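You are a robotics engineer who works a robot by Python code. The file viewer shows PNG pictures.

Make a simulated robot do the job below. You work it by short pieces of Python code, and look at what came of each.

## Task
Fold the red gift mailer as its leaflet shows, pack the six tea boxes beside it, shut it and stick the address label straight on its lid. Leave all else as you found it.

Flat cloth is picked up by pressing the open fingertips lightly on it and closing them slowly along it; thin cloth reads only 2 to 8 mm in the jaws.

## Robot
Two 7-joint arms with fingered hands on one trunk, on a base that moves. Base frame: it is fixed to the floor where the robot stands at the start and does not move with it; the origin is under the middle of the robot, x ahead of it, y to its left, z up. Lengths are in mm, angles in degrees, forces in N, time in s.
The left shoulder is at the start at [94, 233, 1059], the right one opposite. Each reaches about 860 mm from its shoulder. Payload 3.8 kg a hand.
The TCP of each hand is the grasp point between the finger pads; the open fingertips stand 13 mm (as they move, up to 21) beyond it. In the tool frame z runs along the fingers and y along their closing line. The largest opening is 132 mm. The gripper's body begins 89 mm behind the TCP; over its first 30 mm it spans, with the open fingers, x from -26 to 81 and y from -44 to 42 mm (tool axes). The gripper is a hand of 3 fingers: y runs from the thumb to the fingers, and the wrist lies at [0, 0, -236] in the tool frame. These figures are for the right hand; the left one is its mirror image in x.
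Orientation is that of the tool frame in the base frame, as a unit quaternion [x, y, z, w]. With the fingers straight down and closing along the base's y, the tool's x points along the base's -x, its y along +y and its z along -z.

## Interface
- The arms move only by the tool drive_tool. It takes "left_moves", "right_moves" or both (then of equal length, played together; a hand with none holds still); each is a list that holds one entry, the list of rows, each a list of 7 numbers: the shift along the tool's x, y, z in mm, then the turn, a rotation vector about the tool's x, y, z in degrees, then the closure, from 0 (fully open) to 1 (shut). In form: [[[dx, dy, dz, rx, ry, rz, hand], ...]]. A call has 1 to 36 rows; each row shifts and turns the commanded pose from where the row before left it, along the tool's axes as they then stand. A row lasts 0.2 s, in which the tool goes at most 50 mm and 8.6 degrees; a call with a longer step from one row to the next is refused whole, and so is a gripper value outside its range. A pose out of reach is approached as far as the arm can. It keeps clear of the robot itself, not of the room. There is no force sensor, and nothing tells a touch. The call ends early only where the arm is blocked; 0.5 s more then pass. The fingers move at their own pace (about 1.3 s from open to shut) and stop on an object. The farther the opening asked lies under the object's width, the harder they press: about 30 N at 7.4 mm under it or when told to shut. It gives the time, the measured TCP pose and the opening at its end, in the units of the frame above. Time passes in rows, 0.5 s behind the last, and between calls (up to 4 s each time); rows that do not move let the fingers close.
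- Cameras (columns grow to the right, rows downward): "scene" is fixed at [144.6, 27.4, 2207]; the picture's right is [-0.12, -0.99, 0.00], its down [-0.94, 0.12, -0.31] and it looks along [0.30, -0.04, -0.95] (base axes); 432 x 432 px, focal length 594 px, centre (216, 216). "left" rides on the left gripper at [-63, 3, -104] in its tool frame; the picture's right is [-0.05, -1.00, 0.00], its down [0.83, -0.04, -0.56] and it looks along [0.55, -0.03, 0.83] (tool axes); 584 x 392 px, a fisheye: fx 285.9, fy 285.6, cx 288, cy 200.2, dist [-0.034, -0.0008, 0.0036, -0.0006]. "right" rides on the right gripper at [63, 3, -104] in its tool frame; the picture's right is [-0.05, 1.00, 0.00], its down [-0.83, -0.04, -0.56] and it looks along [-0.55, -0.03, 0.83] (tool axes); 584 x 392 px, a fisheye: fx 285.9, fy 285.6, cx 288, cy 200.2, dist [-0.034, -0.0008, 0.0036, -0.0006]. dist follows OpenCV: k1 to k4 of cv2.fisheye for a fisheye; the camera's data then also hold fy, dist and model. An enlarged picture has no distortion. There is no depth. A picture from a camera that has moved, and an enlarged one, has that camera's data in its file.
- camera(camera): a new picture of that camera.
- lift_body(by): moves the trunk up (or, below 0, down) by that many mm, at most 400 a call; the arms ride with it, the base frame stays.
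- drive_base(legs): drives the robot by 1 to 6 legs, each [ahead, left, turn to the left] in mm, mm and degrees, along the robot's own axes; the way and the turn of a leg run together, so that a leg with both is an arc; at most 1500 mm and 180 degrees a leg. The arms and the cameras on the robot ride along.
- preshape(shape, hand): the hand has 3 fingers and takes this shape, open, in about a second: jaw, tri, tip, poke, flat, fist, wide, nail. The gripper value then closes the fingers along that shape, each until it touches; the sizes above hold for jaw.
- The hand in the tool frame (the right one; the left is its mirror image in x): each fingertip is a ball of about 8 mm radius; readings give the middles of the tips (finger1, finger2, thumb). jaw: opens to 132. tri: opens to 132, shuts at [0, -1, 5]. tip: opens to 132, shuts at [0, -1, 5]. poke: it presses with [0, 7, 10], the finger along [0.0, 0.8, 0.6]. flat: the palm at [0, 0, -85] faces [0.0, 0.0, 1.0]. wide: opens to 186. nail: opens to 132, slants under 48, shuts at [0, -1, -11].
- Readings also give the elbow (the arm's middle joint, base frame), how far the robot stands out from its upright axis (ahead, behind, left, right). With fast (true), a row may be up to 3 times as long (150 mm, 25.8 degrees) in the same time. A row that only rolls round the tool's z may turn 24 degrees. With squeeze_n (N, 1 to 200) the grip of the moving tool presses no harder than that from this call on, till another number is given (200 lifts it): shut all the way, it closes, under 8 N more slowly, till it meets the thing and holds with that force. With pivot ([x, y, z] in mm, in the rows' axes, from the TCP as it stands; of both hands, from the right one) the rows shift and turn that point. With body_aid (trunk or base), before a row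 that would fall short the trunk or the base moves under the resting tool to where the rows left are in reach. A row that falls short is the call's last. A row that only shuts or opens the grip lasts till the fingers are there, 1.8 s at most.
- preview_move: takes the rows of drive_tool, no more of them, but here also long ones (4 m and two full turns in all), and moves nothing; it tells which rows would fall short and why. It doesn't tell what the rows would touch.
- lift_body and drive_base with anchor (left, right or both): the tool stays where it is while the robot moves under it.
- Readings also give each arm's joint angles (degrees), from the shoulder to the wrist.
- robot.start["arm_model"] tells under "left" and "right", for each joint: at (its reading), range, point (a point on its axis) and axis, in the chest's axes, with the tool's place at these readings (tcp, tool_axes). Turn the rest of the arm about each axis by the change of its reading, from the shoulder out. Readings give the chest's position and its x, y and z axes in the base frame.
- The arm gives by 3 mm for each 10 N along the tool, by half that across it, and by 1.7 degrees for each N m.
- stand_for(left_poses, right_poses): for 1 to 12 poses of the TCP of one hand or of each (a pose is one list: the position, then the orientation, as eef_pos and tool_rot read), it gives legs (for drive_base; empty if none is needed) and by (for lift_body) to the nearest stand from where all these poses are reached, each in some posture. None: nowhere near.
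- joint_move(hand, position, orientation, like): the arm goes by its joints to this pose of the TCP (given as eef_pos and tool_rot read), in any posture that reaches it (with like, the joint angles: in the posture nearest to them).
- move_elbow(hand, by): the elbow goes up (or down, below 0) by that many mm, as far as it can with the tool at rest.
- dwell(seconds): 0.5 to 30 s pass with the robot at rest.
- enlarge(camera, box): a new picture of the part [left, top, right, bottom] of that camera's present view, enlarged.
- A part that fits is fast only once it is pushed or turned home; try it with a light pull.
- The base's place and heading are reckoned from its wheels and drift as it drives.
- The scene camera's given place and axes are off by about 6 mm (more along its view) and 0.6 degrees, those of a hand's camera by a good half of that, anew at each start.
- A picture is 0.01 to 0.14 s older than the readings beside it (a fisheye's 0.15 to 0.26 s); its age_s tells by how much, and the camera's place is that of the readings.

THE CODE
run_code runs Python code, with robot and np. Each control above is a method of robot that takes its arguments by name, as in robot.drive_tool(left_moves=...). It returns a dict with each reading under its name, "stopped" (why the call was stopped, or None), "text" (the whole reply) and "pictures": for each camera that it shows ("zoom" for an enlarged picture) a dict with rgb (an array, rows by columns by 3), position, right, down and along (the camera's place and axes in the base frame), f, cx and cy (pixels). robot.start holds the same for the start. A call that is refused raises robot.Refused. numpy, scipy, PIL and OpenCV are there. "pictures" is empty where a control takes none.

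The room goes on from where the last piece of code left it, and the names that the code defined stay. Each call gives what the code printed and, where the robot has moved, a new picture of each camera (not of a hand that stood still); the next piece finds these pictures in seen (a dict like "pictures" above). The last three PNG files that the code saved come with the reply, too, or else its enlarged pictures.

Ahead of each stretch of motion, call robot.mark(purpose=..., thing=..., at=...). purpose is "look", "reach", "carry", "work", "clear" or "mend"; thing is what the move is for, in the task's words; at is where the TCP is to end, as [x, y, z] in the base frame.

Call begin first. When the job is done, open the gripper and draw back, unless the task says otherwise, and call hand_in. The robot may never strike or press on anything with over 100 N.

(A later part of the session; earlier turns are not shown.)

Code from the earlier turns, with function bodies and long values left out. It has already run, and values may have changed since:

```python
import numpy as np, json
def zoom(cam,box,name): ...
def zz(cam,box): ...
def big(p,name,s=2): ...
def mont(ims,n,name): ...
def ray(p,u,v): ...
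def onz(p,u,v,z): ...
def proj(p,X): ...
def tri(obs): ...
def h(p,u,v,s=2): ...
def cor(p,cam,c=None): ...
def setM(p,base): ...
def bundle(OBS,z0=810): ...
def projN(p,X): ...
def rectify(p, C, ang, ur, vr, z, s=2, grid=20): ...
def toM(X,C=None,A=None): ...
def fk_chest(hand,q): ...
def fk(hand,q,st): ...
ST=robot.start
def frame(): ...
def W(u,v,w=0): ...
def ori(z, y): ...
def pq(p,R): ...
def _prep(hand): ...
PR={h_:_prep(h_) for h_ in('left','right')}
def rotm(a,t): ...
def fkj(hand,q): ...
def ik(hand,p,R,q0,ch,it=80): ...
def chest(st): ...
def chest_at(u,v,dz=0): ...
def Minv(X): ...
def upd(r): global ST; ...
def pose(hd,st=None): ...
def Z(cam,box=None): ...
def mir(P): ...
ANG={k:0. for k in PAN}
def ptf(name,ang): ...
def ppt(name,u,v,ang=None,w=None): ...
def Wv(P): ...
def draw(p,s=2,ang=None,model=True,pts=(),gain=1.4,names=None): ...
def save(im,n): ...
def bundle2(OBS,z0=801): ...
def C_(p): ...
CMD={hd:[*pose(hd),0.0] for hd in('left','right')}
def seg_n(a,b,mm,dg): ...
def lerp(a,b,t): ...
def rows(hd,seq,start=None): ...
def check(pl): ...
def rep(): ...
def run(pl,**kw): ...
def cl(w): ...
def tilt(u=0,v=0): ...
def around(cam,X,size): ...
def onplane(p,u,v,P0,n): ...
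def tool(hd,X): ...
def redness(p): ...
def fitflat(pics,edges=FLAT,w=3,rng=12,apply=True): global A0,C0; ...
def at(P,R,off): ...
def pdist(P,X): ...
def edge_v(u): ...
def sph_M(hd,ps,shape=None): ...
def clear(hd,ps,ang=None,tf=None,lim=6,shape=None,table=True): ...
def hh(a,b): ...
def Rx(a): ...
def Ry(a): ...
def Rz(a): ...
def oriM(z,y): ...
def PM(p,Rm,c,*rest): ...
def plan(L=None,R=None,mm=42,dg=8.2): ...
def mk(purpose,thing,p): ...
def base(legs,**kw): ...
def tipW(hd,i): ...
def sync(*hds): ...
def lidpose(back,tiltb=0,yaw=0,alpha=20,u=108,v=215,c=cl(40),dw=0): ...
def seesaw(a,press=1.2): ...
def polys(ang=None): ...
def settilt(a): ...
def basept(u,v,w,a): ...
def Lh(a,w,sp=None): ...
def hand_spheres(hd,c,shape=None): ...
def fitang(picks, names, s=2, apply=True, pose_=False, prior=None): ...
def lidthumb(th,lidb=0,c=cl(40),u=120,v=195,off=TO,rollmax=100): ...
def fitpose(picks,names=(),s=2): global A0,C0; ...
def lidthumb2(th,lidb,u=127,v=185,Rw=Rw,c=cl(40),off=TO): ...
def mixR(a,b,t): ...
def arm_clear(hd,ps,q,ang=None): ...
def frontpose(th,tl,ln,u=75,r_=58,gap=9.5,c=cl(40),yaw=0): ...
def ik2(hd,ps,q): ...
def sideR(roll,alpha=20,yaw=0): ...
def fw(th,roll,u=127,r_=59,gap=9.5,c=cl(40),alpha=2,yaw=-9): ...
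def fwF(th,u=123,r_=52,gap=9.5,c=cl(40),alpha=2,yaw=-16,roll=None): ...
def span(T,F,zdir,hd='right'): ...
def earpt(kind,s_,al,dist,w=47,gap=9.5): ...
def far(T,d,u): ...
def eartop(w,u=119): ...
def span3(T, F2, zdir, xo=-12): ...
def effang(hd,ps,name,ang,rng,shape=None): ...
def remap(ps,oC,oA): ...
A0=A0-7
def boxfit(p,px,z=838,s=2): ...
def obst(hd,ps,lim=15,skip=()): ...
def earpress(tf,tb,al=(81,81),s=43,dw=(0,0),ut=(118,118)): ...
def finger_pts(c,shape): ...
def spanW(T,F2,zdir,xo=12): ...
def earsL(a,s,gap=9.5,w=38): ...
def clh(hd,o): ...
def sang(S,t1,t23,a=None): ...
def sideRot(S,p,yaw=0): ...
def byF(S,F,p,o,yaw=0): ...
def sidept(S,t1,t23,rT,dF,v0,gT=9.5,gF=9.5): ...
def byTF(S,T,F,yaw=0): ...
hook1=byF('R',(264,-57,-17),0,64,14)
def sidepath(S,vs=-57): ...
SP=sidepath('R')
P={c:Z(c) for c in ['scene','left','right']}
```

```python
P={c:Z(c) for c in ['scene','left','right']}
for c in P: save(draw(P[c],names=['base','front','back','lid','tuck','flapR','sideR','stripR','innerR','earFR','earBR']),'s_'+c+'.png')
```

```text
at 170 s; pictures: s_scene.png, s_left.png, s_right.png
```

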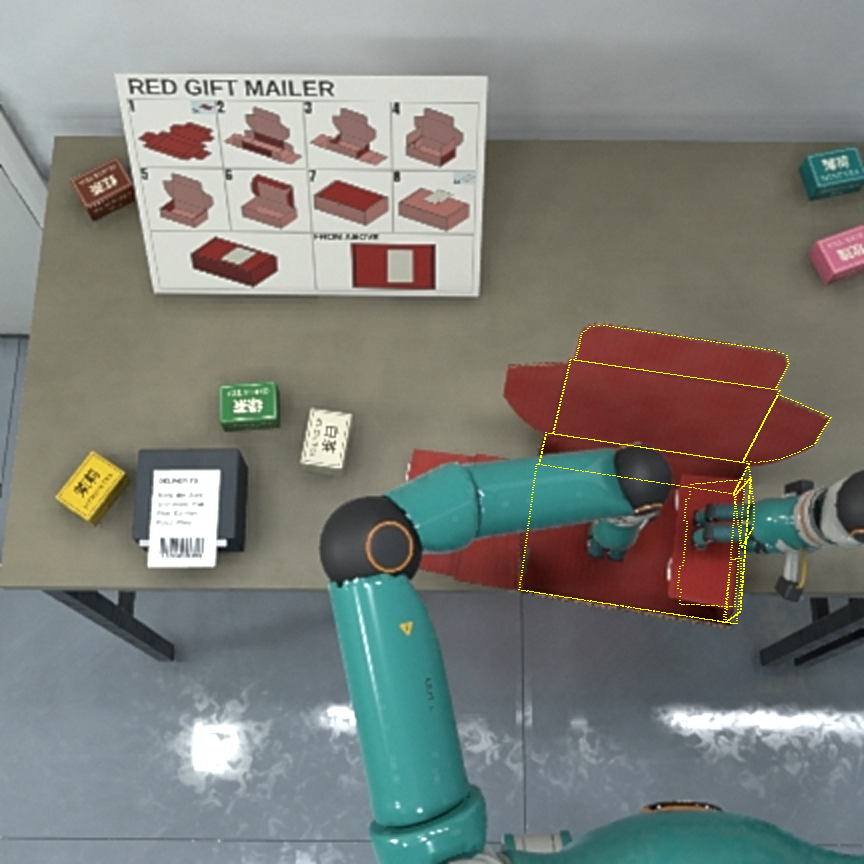

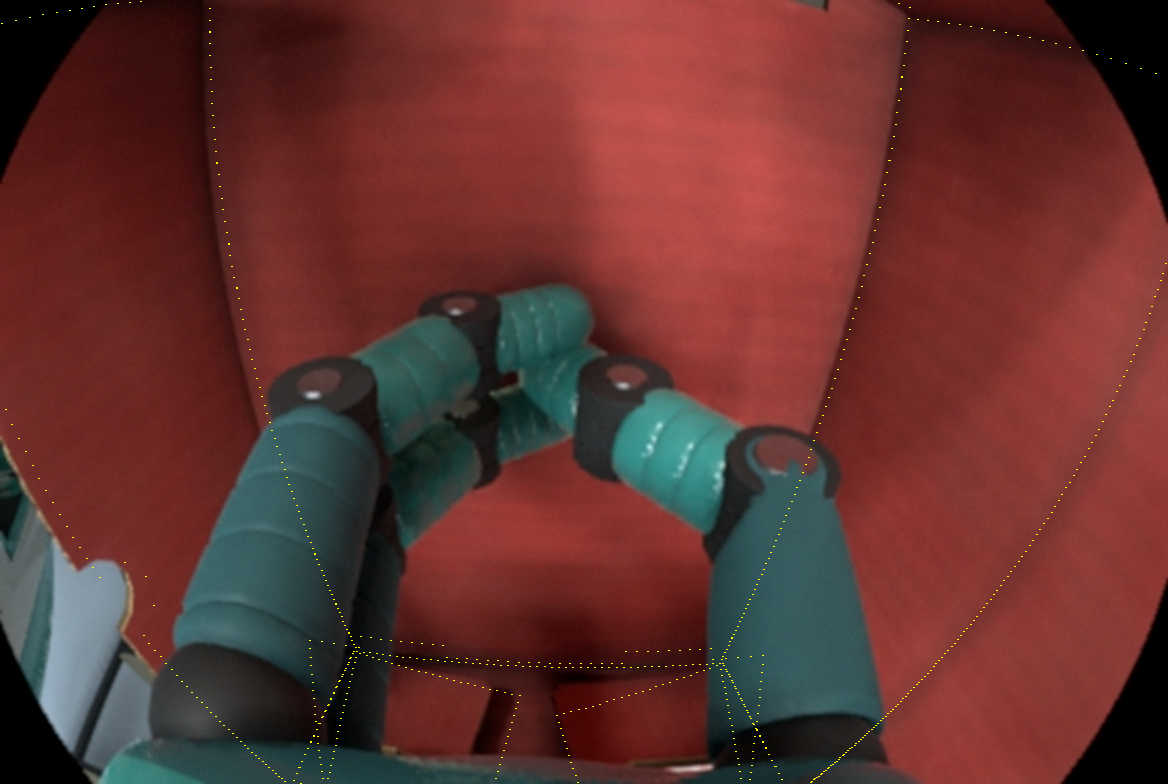

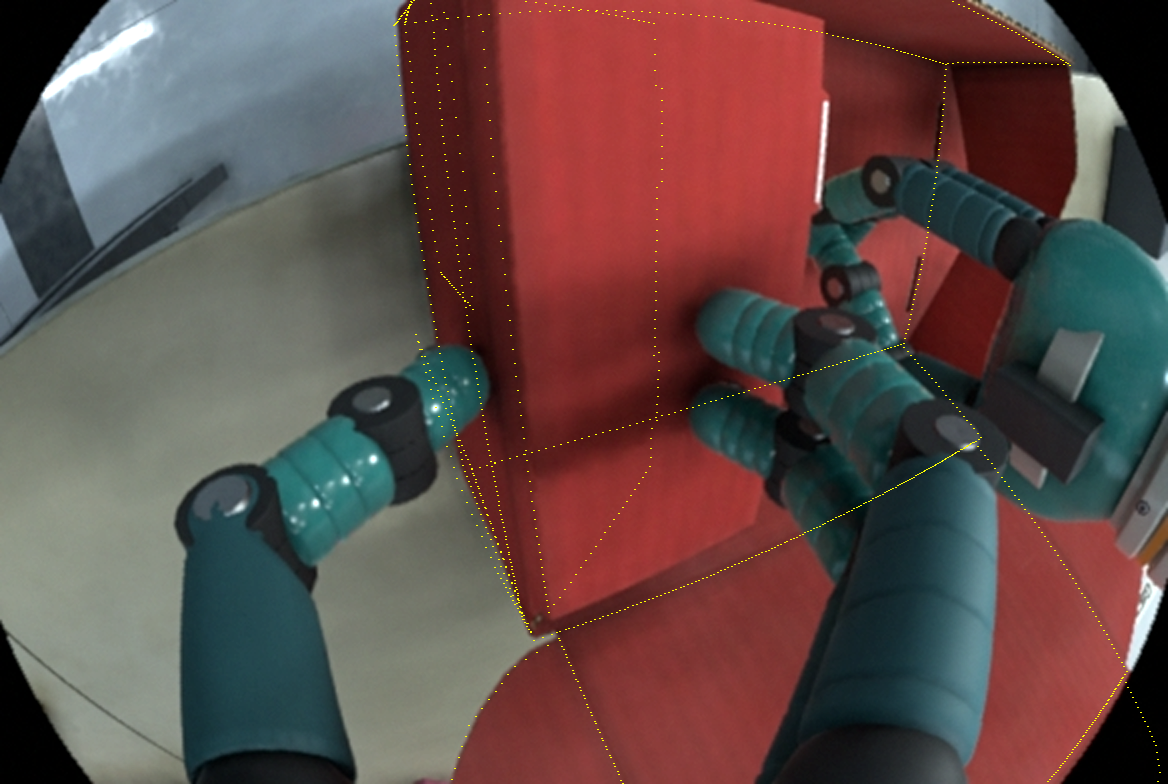

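```python
pA=Z('left',(180,290,380,392)); pB=Z('scene',(325,220,395,320))
mk('mend','mailer right inner panel',CMD['right'][0]+[0,0,19])
run(plan(R=[(CMD['right'][0]+[0,0,19],None,None,10)]))
save(draw(pA,s=1.5,model=False,gain=2.2),'z.png'); save(draw(pB,s=2,model=False,gain=1.6),'z2.png')
```

```text
t 173.5
left M [-30.5   5.4  14.3] err [-0.5  0.4  9.8] rot [ 0.8 -0.2 -0.1] w 0.1 q [ 134.   48. -104.  102.  -75.   67.   67.]
   tips [[-42.2, 5.0, 11.0], [-18.4, 5.6, 10.7], [-30.2, 6.4, 13.1]] tool [[-11.7, 0.5, 3.3], [12.1, -0.1, 3.6], [0.3, -0.9, 1.2]]
right M [103.2   1.4  78.8] err [-1.4  1.4  7.3] rot [ 0.2  1.8 -0.1] w 44.2 q [ 86.  54. -33. 117.  87. -99.  -6.]
   tips [[70.7, -10.2, 86.4], [70.8, 13.4, 85.2], [124.6, 1.2, 68.1]] tool [[11.6, 33.2, 3.5], [-12.0, 32.7, 4.7], [0.2, -23.7, 3.0]]
at 174 s; pictures: scene, right, z.png, z2.png
```

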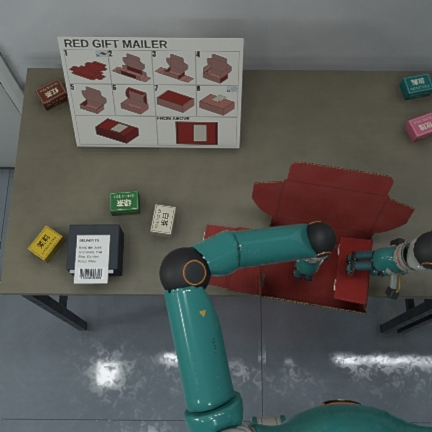

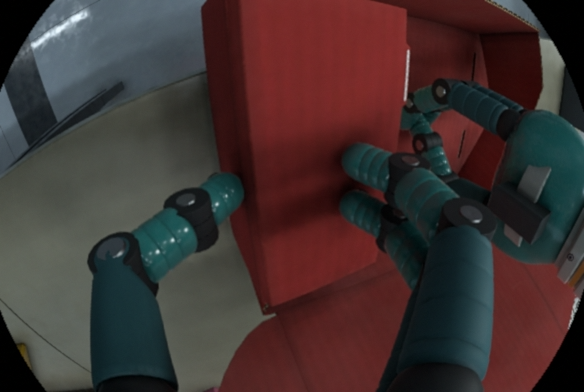

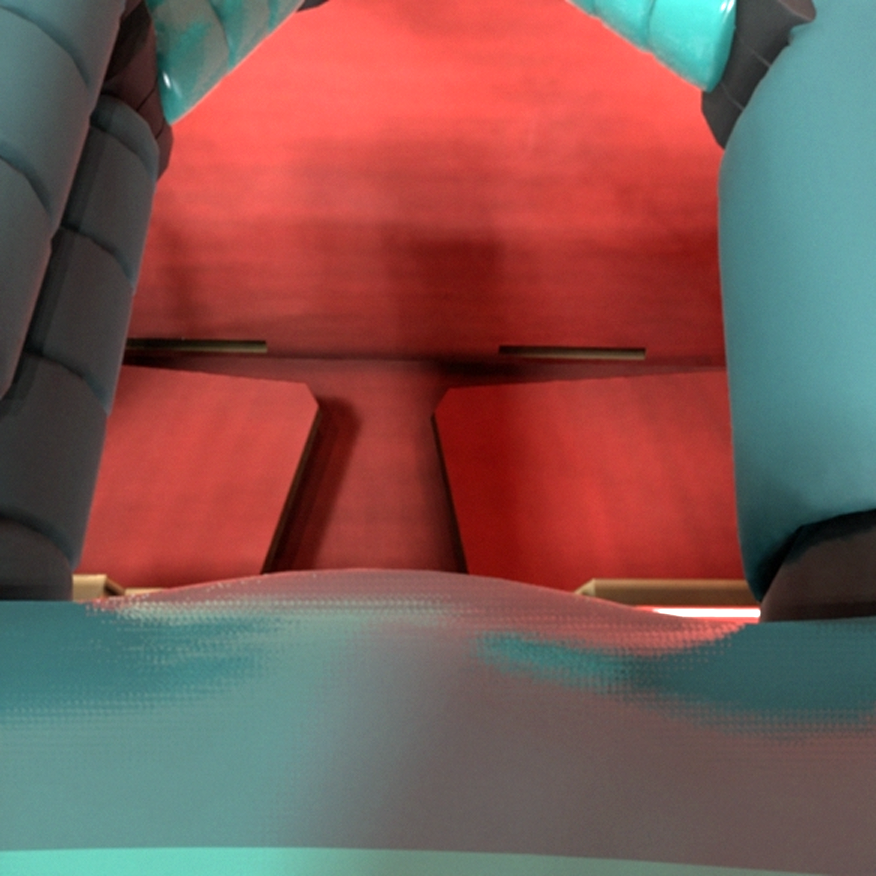

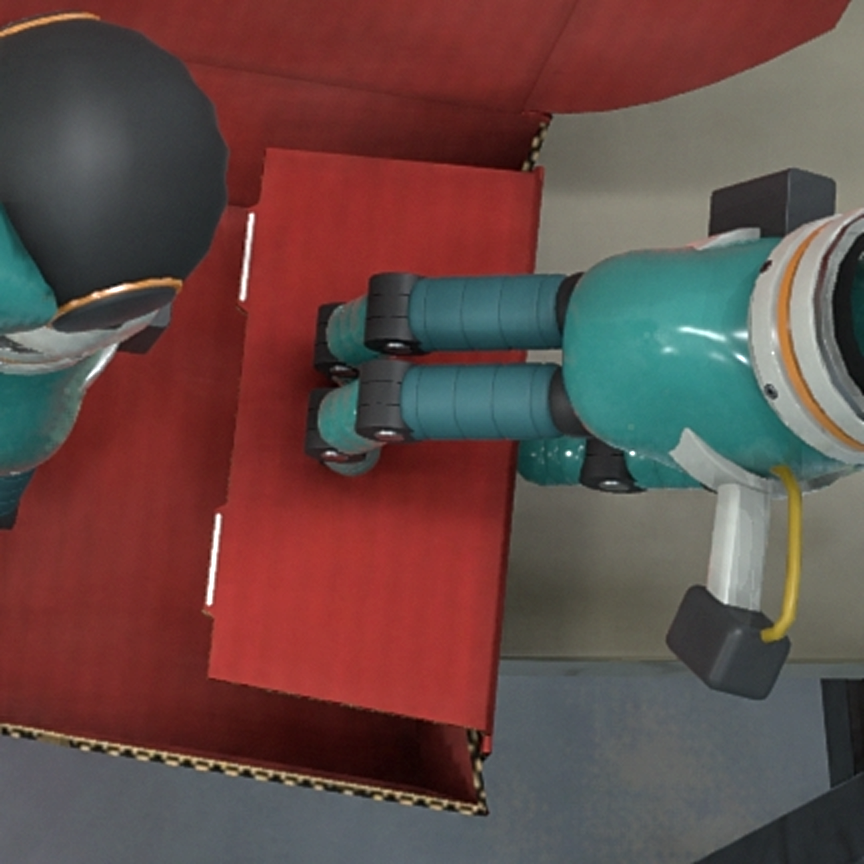

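```python
pA=Z('left',(180,290,380,392)); pB=Z('scene',(325,220,395,320)); pC=Z('right',(220,250,320,350)); pD=Z('right')
save(draw(pB,s=2,model=False,gain=1.6),'z2.png'); save(draw(pC,s=1.5,model=False,gain=2.0),'z3.png'); save(draw(pD,model=False,gain=1.8),'s_right.png')
print(PR['right'][5])
```

```text
[[ -66.  170.]
 [ -23.  147.]
 [-147.  147.]
 [   2.  144.]
 [-164.  164.]
 [-115.  115.]
 [-172.  172.]]
at 174 s; pictures: z2.png, z3.png, s_right.png
```

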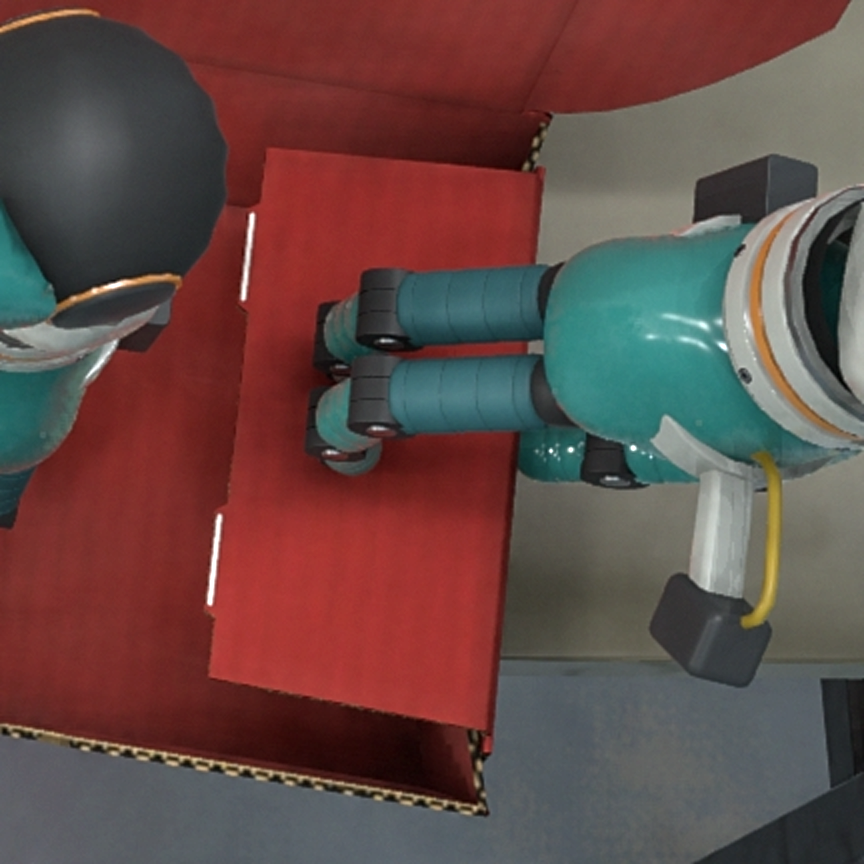

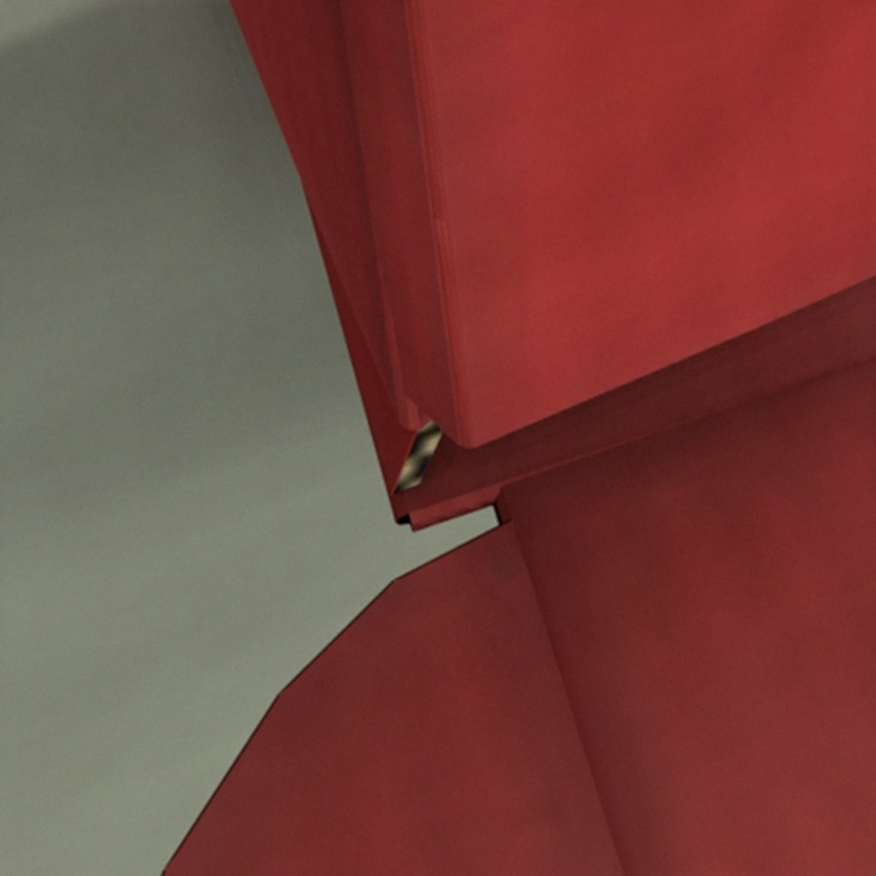

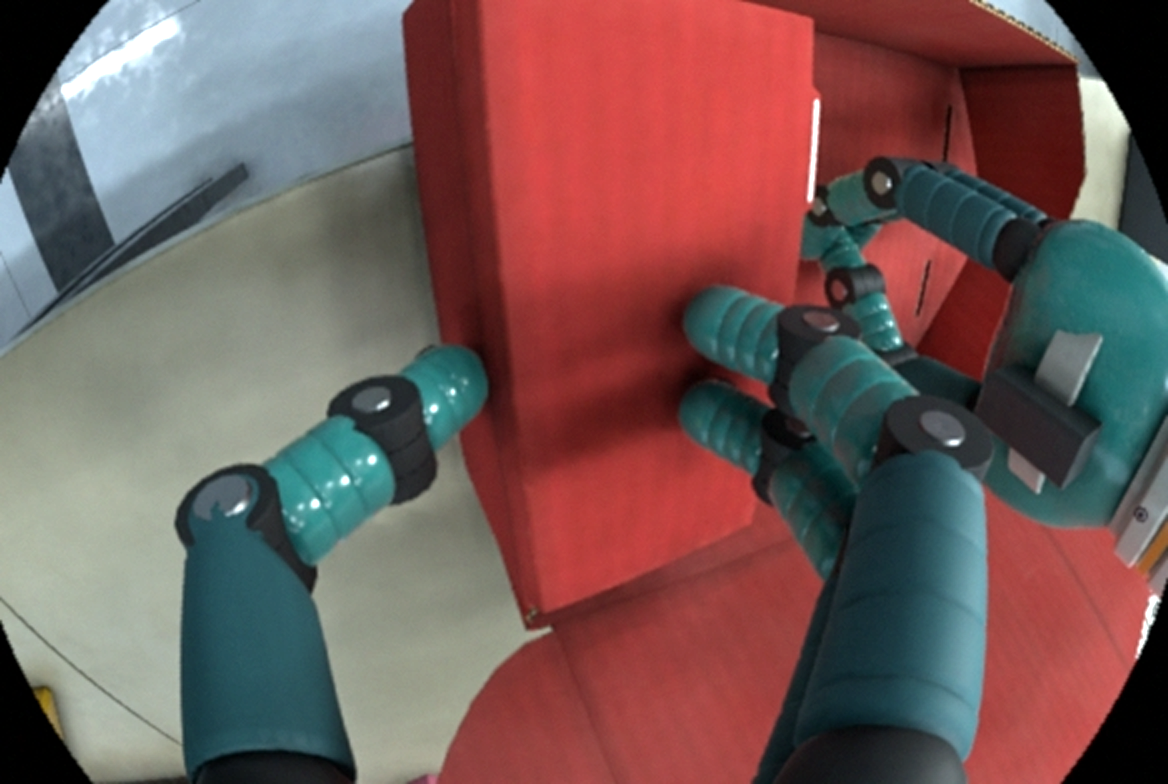

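```python
S15=lambda p,x,y:(p,((x+0.5)/1.5*2-0.5,(y+0.5)/1.5*2-0.5))
for n,a_,b_ in [('inner back free',(pB,(267,148)),(pD,(753,521))),('inner front free',(pB,(210,678)),(pD,(812,18))),('inner back crease',(pB,(533,173)),S15(pC,462,446)),('side back top',(pB,(543,168)),S15(pC,408,428)),('backwall corner',(pB,(549,116)),S15(pC,400,522))]:
    X,e=tri([h(C_(a_[0]),*a_[1]),h(C_(b_[0]),*b_[1])]); print(n,Minv(X).round(1),np.round(e,1))
ANG.update(sideR=93,stripR=40,innerR=48)
picks=[(pB,(267,148),'innerR',(275,73.5)),(pB,(210,678),'innerR',(275,-73.5)),(pD,(753,521),'innerR',(275,73.5)),(pD,(812,18),'innerR',(275,-73.5)),(pB,(543,168),'sideR',(197.5,80)),(pB,(490,751),'sideR',(197.5,-80)),(pB,(547,116),'back',(121,153)),(pB,(484,811),'front',(121,-153)),
 S15(pA,312,392)+('earFR',(196,-82)),S15(pA,440,396)+('earBR',(196,82)),S15(pA,266,346)+('base',(117.5,-26)),S15(pA,500,352)+('base',(117.5,26)),S15(pA,645,353)+('base',(117.5,58)),(pD,(405,14),'base',(124,-80))]
fitang(picks,['front','back','earFR','earBR','sideR','stripR','innerR'],pose_=True,apply=True)
for n,uv in [('earFR',(172,-147)),('earBR',(172,147)),('sideR',(197.5,0)),('stripR',(205.5,0)),('innerR',(275,0))]: print(n,ppt(n,*uv).round(1))
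```

```text
inner back free [43.7 69.1 77.4] [0.7 0.7]
inner front free [ 42.5 -77.2  77.8] [0.2 0.2]
inner back crease [115.2  72.5  82.4] [0.2 0.2]
side back top [118.7  75.9  77.2] [0.1 0.1]
backwall corner [120.1  92.   74.1] [0.1 0.1]
{'front': np.float64(76.0), 'back': np.float64(75.0), 'earFR': np.float64(106.0), 'earBR': np.float64(105.8), 'sideR': np.float64(93.8), 'stripR': np.float64(45.5), 'innerR': np.float64(42.8)} [-0.7 -3.1 -0.7] res [0.4 0.7 1.2 0.2 1.3 0.2 2.  2.6 3.1 1.6 2.4 2.6 2.6 2. ]
earFR [106.9 -48.6  77.9]
earBR [107.1  49.9  78.4]
sideR [119.2   0.   74.3]
stripR [113.1   0.   79.6]
innerR [43.6  0.  77.1]
at 174 s; pictures: none, as the robot has not moved
```

```python
C0=W(-0.5,-2.5)[:2]
pE=Z('right',(440,10,560,130)); save(draw(pE,s=1.5,gain=1.6,names=['base','front','back','earFL','earBL','sideL']),'z.png')
def earpressL(tf,tb,al=(85,85),s=40,dw=(0,0),ut=(-112,-112),p=8):
    a={**ANG,'front':tf,'back':tb,'earFL':al[0],'earBL':al[1]}; o=70; tp=np.tan(np.radians(p))
    EF=ppt('earFL',-121-s,-(150-3*s/51)-8.5,a); EB=ppt('earBL',-121-s,(150-3*s/51)+8.5,a)
    for _ in range(4):
        F,T=finger_pts(1-o/186,'wide'); sf=(F[1,0]-F[0,0])/(F[0,1]-F[1,1]); st=-(T[1,0]-T[0,0])/(T[0,1]-T[1,1])
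        df=ut[0]-EF[0]; db=ut[1]-EB[0]
        Ft=np.array([ut[0],EF[1]+sf*df,EF[2]+dw[0]-tp*df]); Tt=np.array([ut[1],EB[1]-st*db,EB[2]+dw[1]-tp*db])
        ps=spanW(Tt,Ft,[1,0,-tp],xo=-12); o=186*(1-ps[2])
    return ps
pre=earpressL(76,75,dw=(6,6)); R0=CMD['left'][1]
Lw=[(W(-31,7,30),R0,1.0,15),(W(-38,6,100),R0,0.85),(W(-85,3,135),mixR(R0,pre[1],0.35),0.6),(W(-115,0,128),mixR(R0,pre[1],0.75),pre[2]),pre]
pl=plan(L=Lw); q=ST['left_joint angles']
for a_ in pl['left']:
    q,e,m,ac=arm_clear('left',a_,q); print(Minv(a_[0]).round(0),round(186*(1-a_[2])),clear('left',a_,lim=10),obst('left',a_),e,m,ac)
check(pl)
ps=earpressL(88,87,dw=(-2,-2)); print(Minv(ps[0]),186*(1-ps[2]),clear('left',ps,{**ANG,'front':88,'back':87},lim=12))
```

```text
[-30.   7.  17.] 0 {'base/f1tip': 4.8, 'base/f1l0': 8.4, 'base/f2tip': 4.8, 'base/f2l0': 8.4, 'base/thtip': 6.2, 'base/thl0': 10.0, 'table/f1tip': 7.2, 'table/f2tip': 7.2, 'table/thtip': 8.8} {} 0.0 42 (83, 'tuck')
[-31.   7.  30.] 0 {} {} 0.0 38 (86, 'tuck')
[-34.   7.  65.] 14 {} {} 0.0 34 (95, 'tuck')
[-38.   6. 100.] 28 {} {} 0.0 31 (105, 'tuck')
[-50.   5. 109.] 40 {} {} 0.0 34 (106, 'tuck')
[-62.   5. 118.] 51 {} {} 0.0 37 (109, 'tuck')
[-73.   4. 126.] 63 {} {} 0.0 40 (118, 'tuck')
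[-85.   3. 135.] 74 {} {} 0.0 41 (133, 'tuck')
[-91.   2. 134.] 80 {} {} 0.0 41 (138, 'flapL')
[-97.   2. 132.] 85 {} {} 0.0 42 (135, 'flapL')
[-103.    1.  131.] 91 {} {} 0.0 43 (136, 'flapL')
[-109.    1.  129.] 96 {} {} 0.0 44 (140, 'flapL')
[-115.    0.  128.] 102 {} {} 0.0 46 (147, 'flapL')
[-115.   -0.  117.] 102 {} {} 0.0 48 (151, 'flapL')
[-116.   -0.  106.] 102 {} {} 0.0 50 (130, 'innerL')
[-116.   -0.   96.] 102 {'earFL/f1tip': 6.9, 'earFL/f1l0': 4.2, 'earBL/thtip': 6.6, 'earBL/thl0': 4.0} {} 0.0 50 (98, 'innerL')
left 16 rows; ik err 0.0 margin 32 q [ 77.  76. -59.  91. -10.  65.  -5.] elbow [-445. -272.  199.]
every row is in reach
left fingertips at the last pose, as now bent (base frame): [[470.0, -136.0, 882.0], [471.0, -139.0, 906.0], [473.0, -136.0, 894.0]]
[-115.95909176    1.214288     81.67904439] 59.059760671453105 {'earFL/f1tip': 2.1, 'earFL/f1l0': -2.9, 'earFL/f1l1': 11.2, 'earBL/thtip': 2.1, 'earBL/thl0': -4.4, 'earBL/thl1': 7.1, 'innerL/cam': 11.2}
at 174 s; pictures: scene, z.png
```

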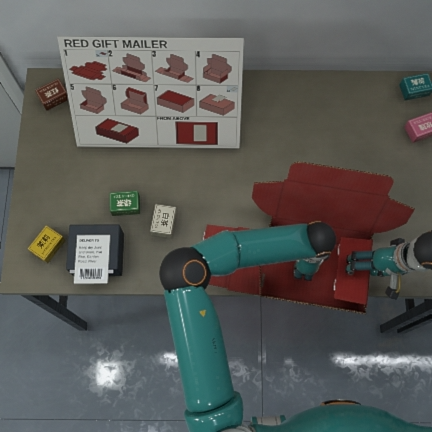

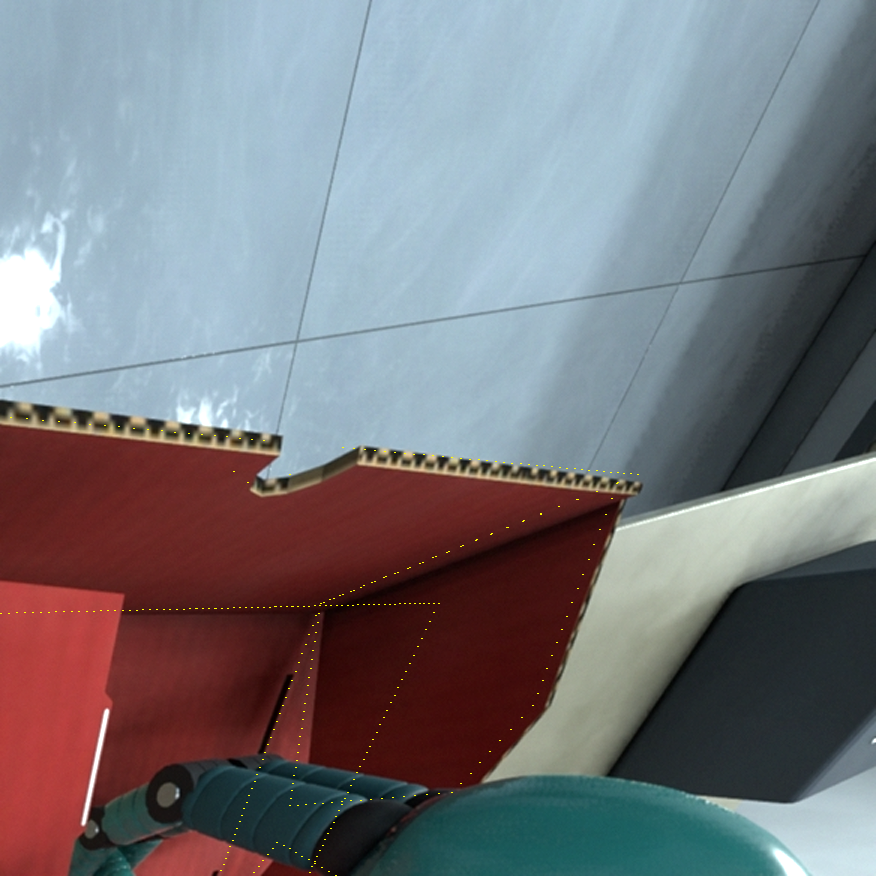

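```python
C0=W(0,1)[:2]; A0-=0.5
pre=earpressL(76,75,dw=(7,7),al=(83,83)); Lw[-1]=pre
mk('mend','mailer front and back walls, by the left ears',pre[0])
run(plan(L=Lw))
```

```text
t 178.0
left M [-116.7   -0.6   95.5] err [-0.7 -0.1 -0.8] rot [ 0.5 -0.1 -0.2] w 100.9 q [ 87.  78. -73.  91.  -2.  65. -12.]
   tips [[-112.8, -60.8, 88.6], [-110.6, -56.5, 112.0], [-111.9, 58.8, 89.3]] tool [[-11.6, 59.4, 5.5], [12.2, 57.2, 4.4], [-0.2, -59.7, 4.8]]
right M [103.2   3.5  80.1] err [-1.9  1.1  8.6] rot [0.2 1.9 0. ] w 44.6 q [ 86.  54. -33. 117.  87. -99.  -6.]
   tips [[72.3, -8.2, 85.7], [72.3, 15.4, 85.7], [131.5, 4.1, 65.6]] tool [[11.4, 31.1, 5.0], [-12.2, 30.9, 5.0], [-0.2, -31.5, 4.3]]
at 178 s; pictures: scene, left
```

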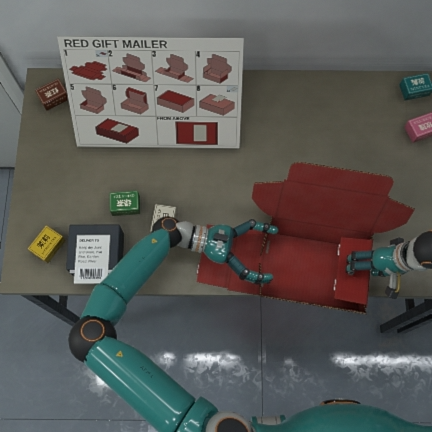

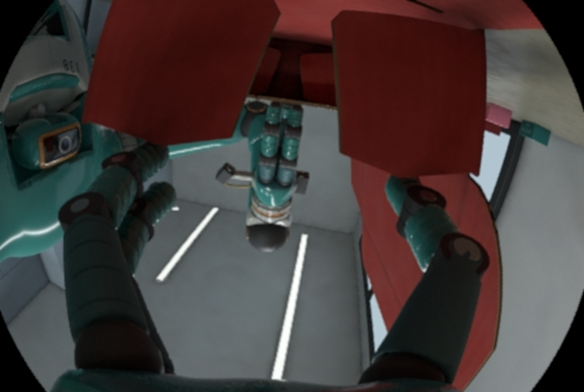

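```python
P={c:Z(c) for c in ['scene','left','right']}
save(draw(P['left']),'s_left.png'); pB=Z('scene',(235,205,335,305)); save(draw(pB),'z2.png'); pE=around('right',W(-121,0,60),150); save(draw(pE,s=1.5,gain=1.6,names=['base','front','back','earFL','earBL']),'z.png')
```

```text
at 178 s; pictures: s_left.png, z2.png, z.png
```

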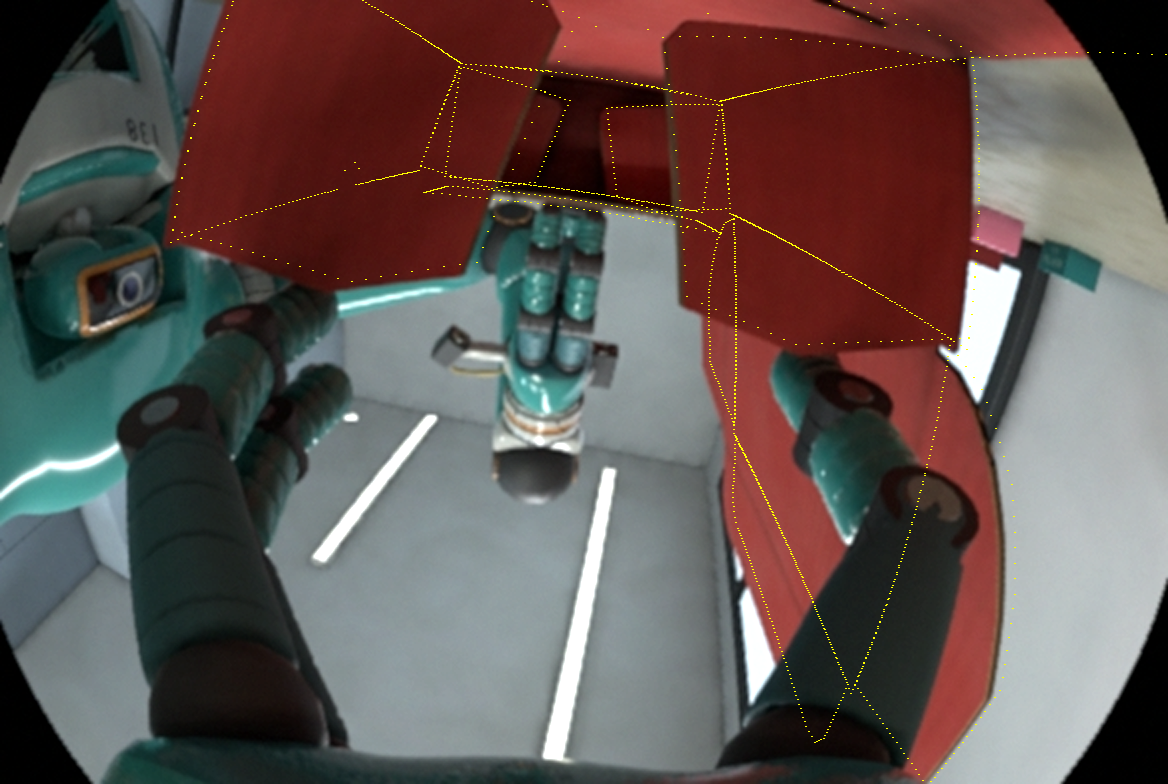

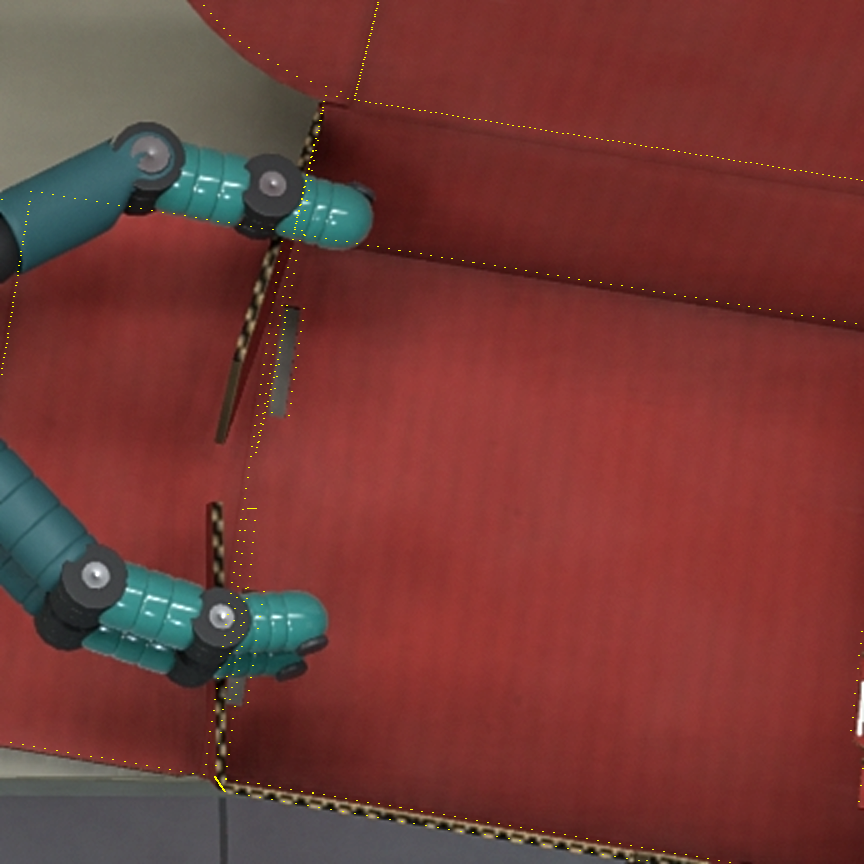

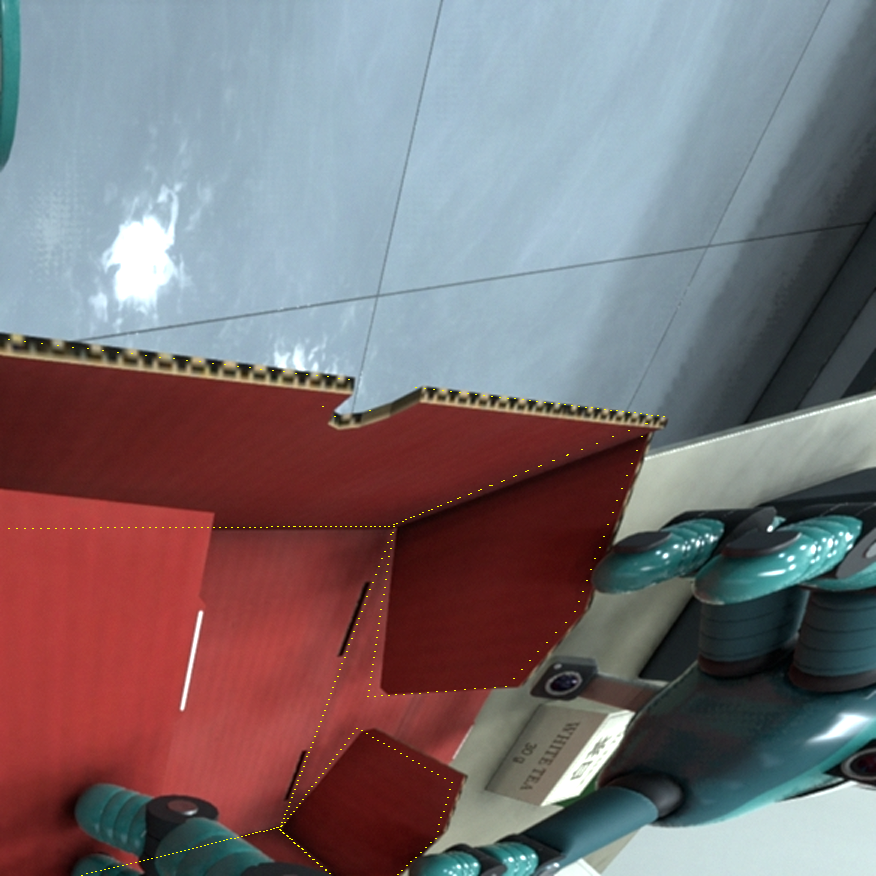

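```python
kw=dict(al=(81,81),s=39,ut=(-116,-116))
Lw=[earpressL(76,75,dw=(0,0),**kw),earpressL(76,75,dw=(-4,-4),**kw),earpressL(77,76,dw=(-5,-5),**kw),earpressL(78,77,dw=(-5,-5),**kw)]
rE=byTF('R',np.array([135.5,0,56]),np.array([72,0,92.5]))[0]
Rw=[None,None,lerp(CMD['right'],list(rE),0.55),rE]
for k in np.linspace(0,1,7)[1:]:
    Lw.append(earpressL(78+(88-78)*k,77+(87-77)*k,dw=(-5,-5),**kw)); Rw.append(None)
pl=plan(L=Lw,R=Rw); print(len(pl['left']),[ (Minv(a[0]).round(1).tolist(),round(186*(1-a[2]))) for a in pl['left']])
run(pl,squeeze_n=15)
```

```text
10 [([-120.0, -0.4, 89.5], 105), ([-120.0, -0.4, 85.5], 105), ([-120.0, -0.2, 84.2], 102), ([-120.0, -0.1, 83.8], 98), ([-120.0, 0.1, 83.2], 92), ([-120.0, 0.3, 82.4], 86), ([-120.0, 0.5, 81.7], 81), ([-120.0, 0.7, 80.8], 75), ([-120.0, 0.9, 79.9], 69), ([-120.0, 1.1, 78.9], 64)]
t 181.3
left M [-120.7    2.7   82.3] err [-0.8  1.7  3.4] rot [ 1.2 -0.2  0.1] w 64.4 q [ 87.  77. -75.  89.  -1.  66. -13.]
   tips [[-117.3, -38.1, 74.9], [-113.7, -35.9, 97.8], [-115.9, 43.7, 77.1]] tool [[-11.7, 39.7, 4.9], [11.6, 40.2, 5.3], [0.4, -41.3, 5.1]]
right M [106.7  -0.3  79.7] err [ 0.9 -0.3  1. ] rot [-0.1  0.1 -0. ] w 56.7 q [ 75.  58. -25. 121.  89. -89. -11.]
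   tips [[73.5, -12.3, 93.7], [72.4, 12.0, 93.9], [136.3, 0.6, 58.0]] tool [[12.0, 35.7, 5.2], [-12.3, 36.8, 5.5], [-1.0, -36.5, 3.4]]
at 181 s; pictures: scene, right, left
```

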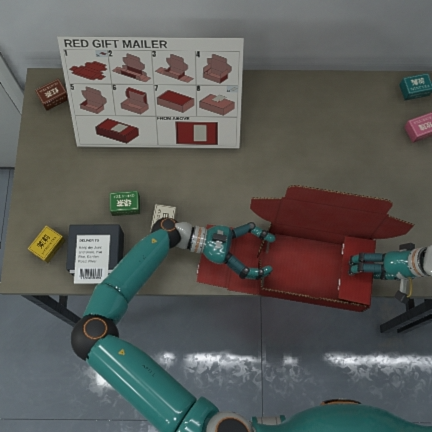

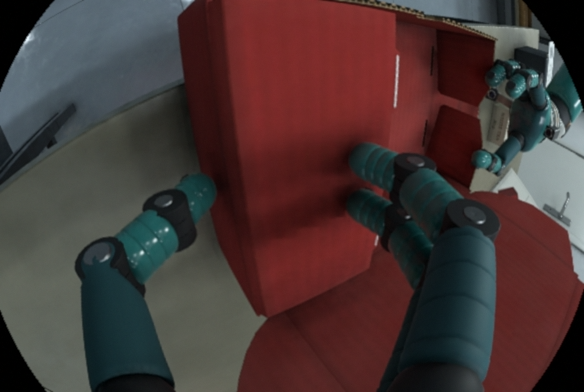

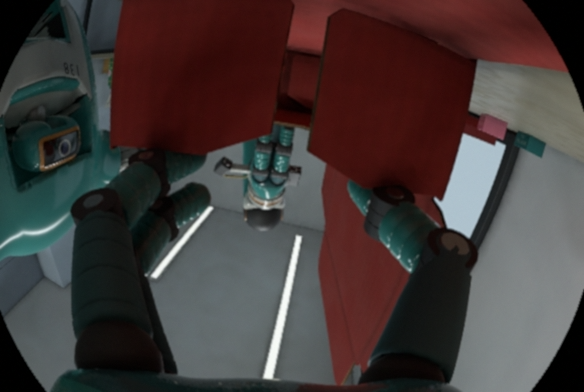

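```python
upd(robot.dwell(seconds=0.5)); rep()
ANG.update(front=88,back=87,earFL=82,earBL=82,sideR=89,stripR=42,innerR=42,earFR=92,earBR=92)
P={c:Z(c) for c in ['scene','left','right']}
save(draw(P['left']),'s_left.png'); pB=Z('scene',(235,170,405,340)); save(draw(pB),'z2.png'); save(draw(P['right'],names=['base','front','back','lid','flapR','sideR','stripR','innerR']),'s_right.png')
```

```text
left M [-120.7    2.7   82.3] err [-0.8  1.7  3.4] rot [ 1.2 -0.1  0.1] w 64.3 q [ 87.  77. -75.  89.  -1.  66. -13.]
   tips [[-117.0, -37.4, 74.3], [-113.6, -35.8, 97.8], [-116.5, 43.8, 76.8]] tool [[-12.2, 38.9, 5.2], [11.6, 40.2, 5.3], [0.1, -41.4, 4.6]]
right M [106.6  -0.4  79.7] err [ 0.8 -0.4  1. ] rot [-0.1  0.1 -0. ] w 56.7 q [ 75.  58. -25. 121.  89. -89. -11.]
   tips [[73.4, -12.3, 93.7], [73.8, 11.6, 94.1], [136.2, 0.6, 58.0]] tool [[12.0, 35.7, 5.2], [-11.9, 35.6, 4.6], [-1.0, -36.5, 3.4]]
at 182 s; pictures: scene, s_left.png, z2.png, s_right.png
```

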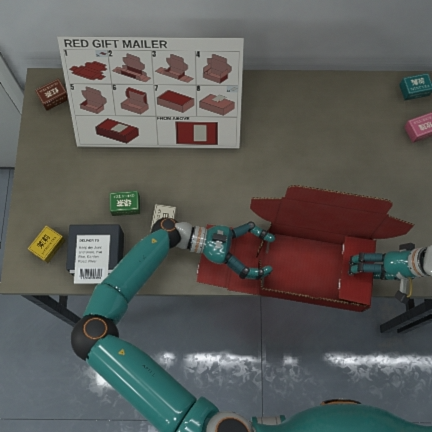

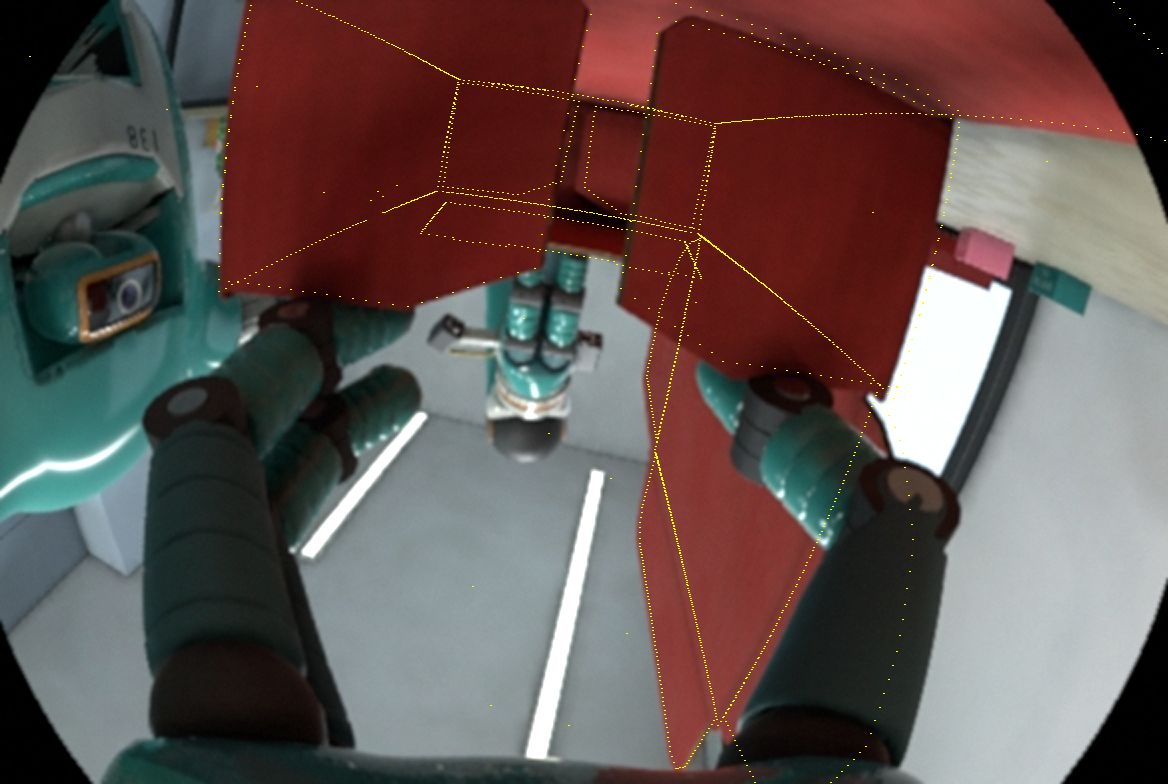

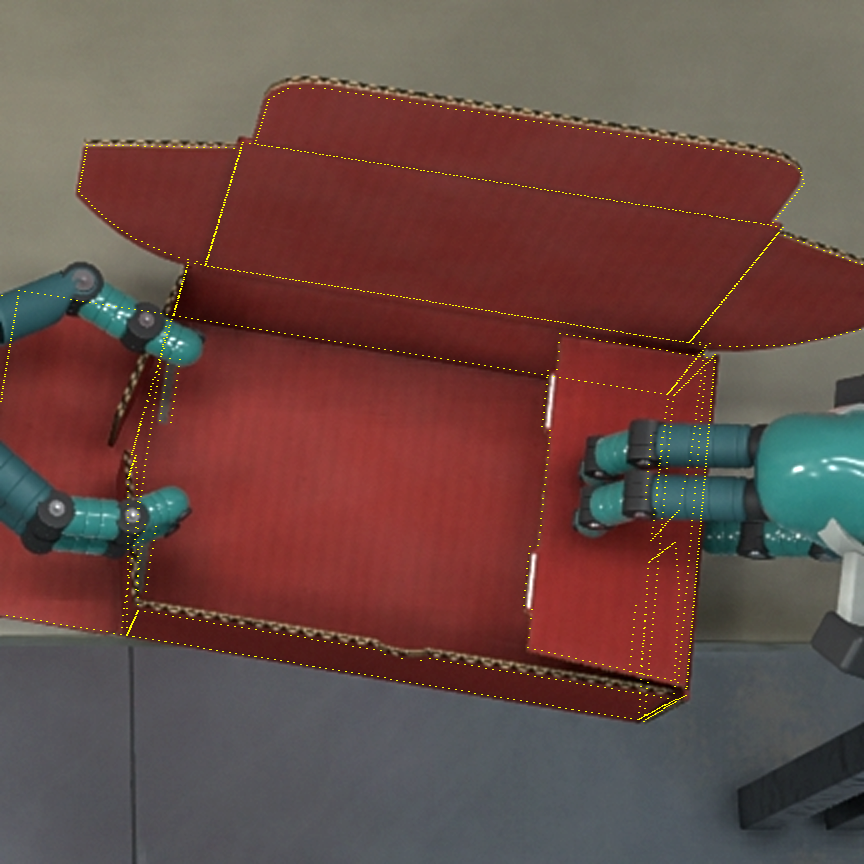

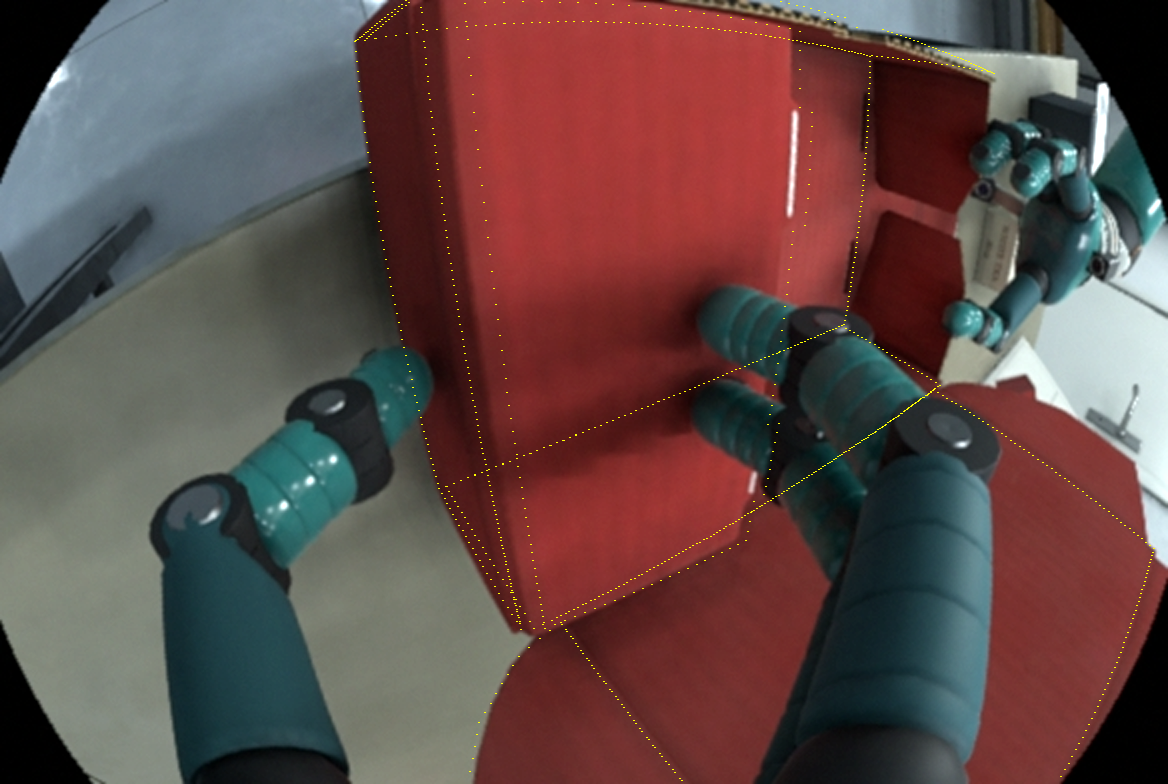

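```python
def rollpose(S,t23,rT,t1=89.5,dF=46,v0=0):
    T,F=sidept(S,t1,t23,rT,dF,v0); return byTF(S,T,F)[0]
def err(hd): return frame().T@(pose(hd)[0]-CMD[hd][0])
mk('work','mailer right inner panel',rollpose('R',180,29)[0])
run(plan(R=[rollpose('R',95,50)+(None,2),rollpose('R',107,47)+(None,2)]),squeeze_n=15)
if np.linalg.norm(err('right'))<5:
    run(plan(R=[rollpose('R',119,44)+(None,2),rollpose('R',131,41)+(None,2)]))
    ANG.update(sang('R',89.5,131))
P={c:Z(c) for c in ['right']}
pB=Z('scene',(300,220,405,325)); save(draw(pB),'z2.png'); save(draw(P['right'],names=['base','front','back','lid','flapR','sideR','stripR','innerR']),'s_right.png')
```

```text
t 183.4
left M [-120.9    2.9   82.2] err [-0.9  1.8  3.3] rot [ 1.1 -0.   0. ] w 64.3 q [ 87.  77. -75.  89.  -1.  66. -13.]
   tips [[-117.4, -39.3, 74.3], [-113.8, -35.7, 97.7], [-116.5, 43.9, 76.7]] tool [[-12.3, 40.9, 5.0], [11.6, 40.2, 5.3], [0.1, -41.4, 4.6]]
right M [104.2  -1.1  66.1] err [ 0.1 -1.1 -0. ] rot [-0.   0.3 -0. ] w 50.8 q [ 79.  56. -30. 120.  86. -93.  -9.]
   tips [[73.2, -12.8, 75.3], [71.5, 11.3, 75.1], [133.7, -1.2, 48.7]] tool [[11.8, 32.0, 4.7], [-12.3, 33.5, 5.6], [0.1, -34.0, 3.4]]
t 184.7
left M [-120.8    3.    82.1] err [-0.9  1.9  3.2] rot [ 1.2 -0.1  0. ] w 63.5 q [ 87.  77. -75.  89.  -1.  66. -13.]
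   tips [[-117.4, -39.1, 74.2], [-113.8, -35.6, 97.6], [-116.5, 44.1, 76.6]] tool [[-12.3, 40.9, 5.0], [11.6, 40.2, 5.3], [0.1, -41.4, 4.6]]
right M [106.   -0.   53.3] err [ 0.4 -0.   0.1] rot [0.  0.  0.1] w 38.6 q [  86.   52.  -37.  117.   84. -101.   -5.]
   tips [[78.0, -12.1, 55.1], [78.0, 12.0, 54.5], [130.8, 0.1, 43.9]] tool [[12.0, 27.7, 5.0], [-12.1, 27.5, 5.6], [-0.1, -26.3, 3.2]]
at 185 s; pictures: scene, right, z2.png, s_right.png
```

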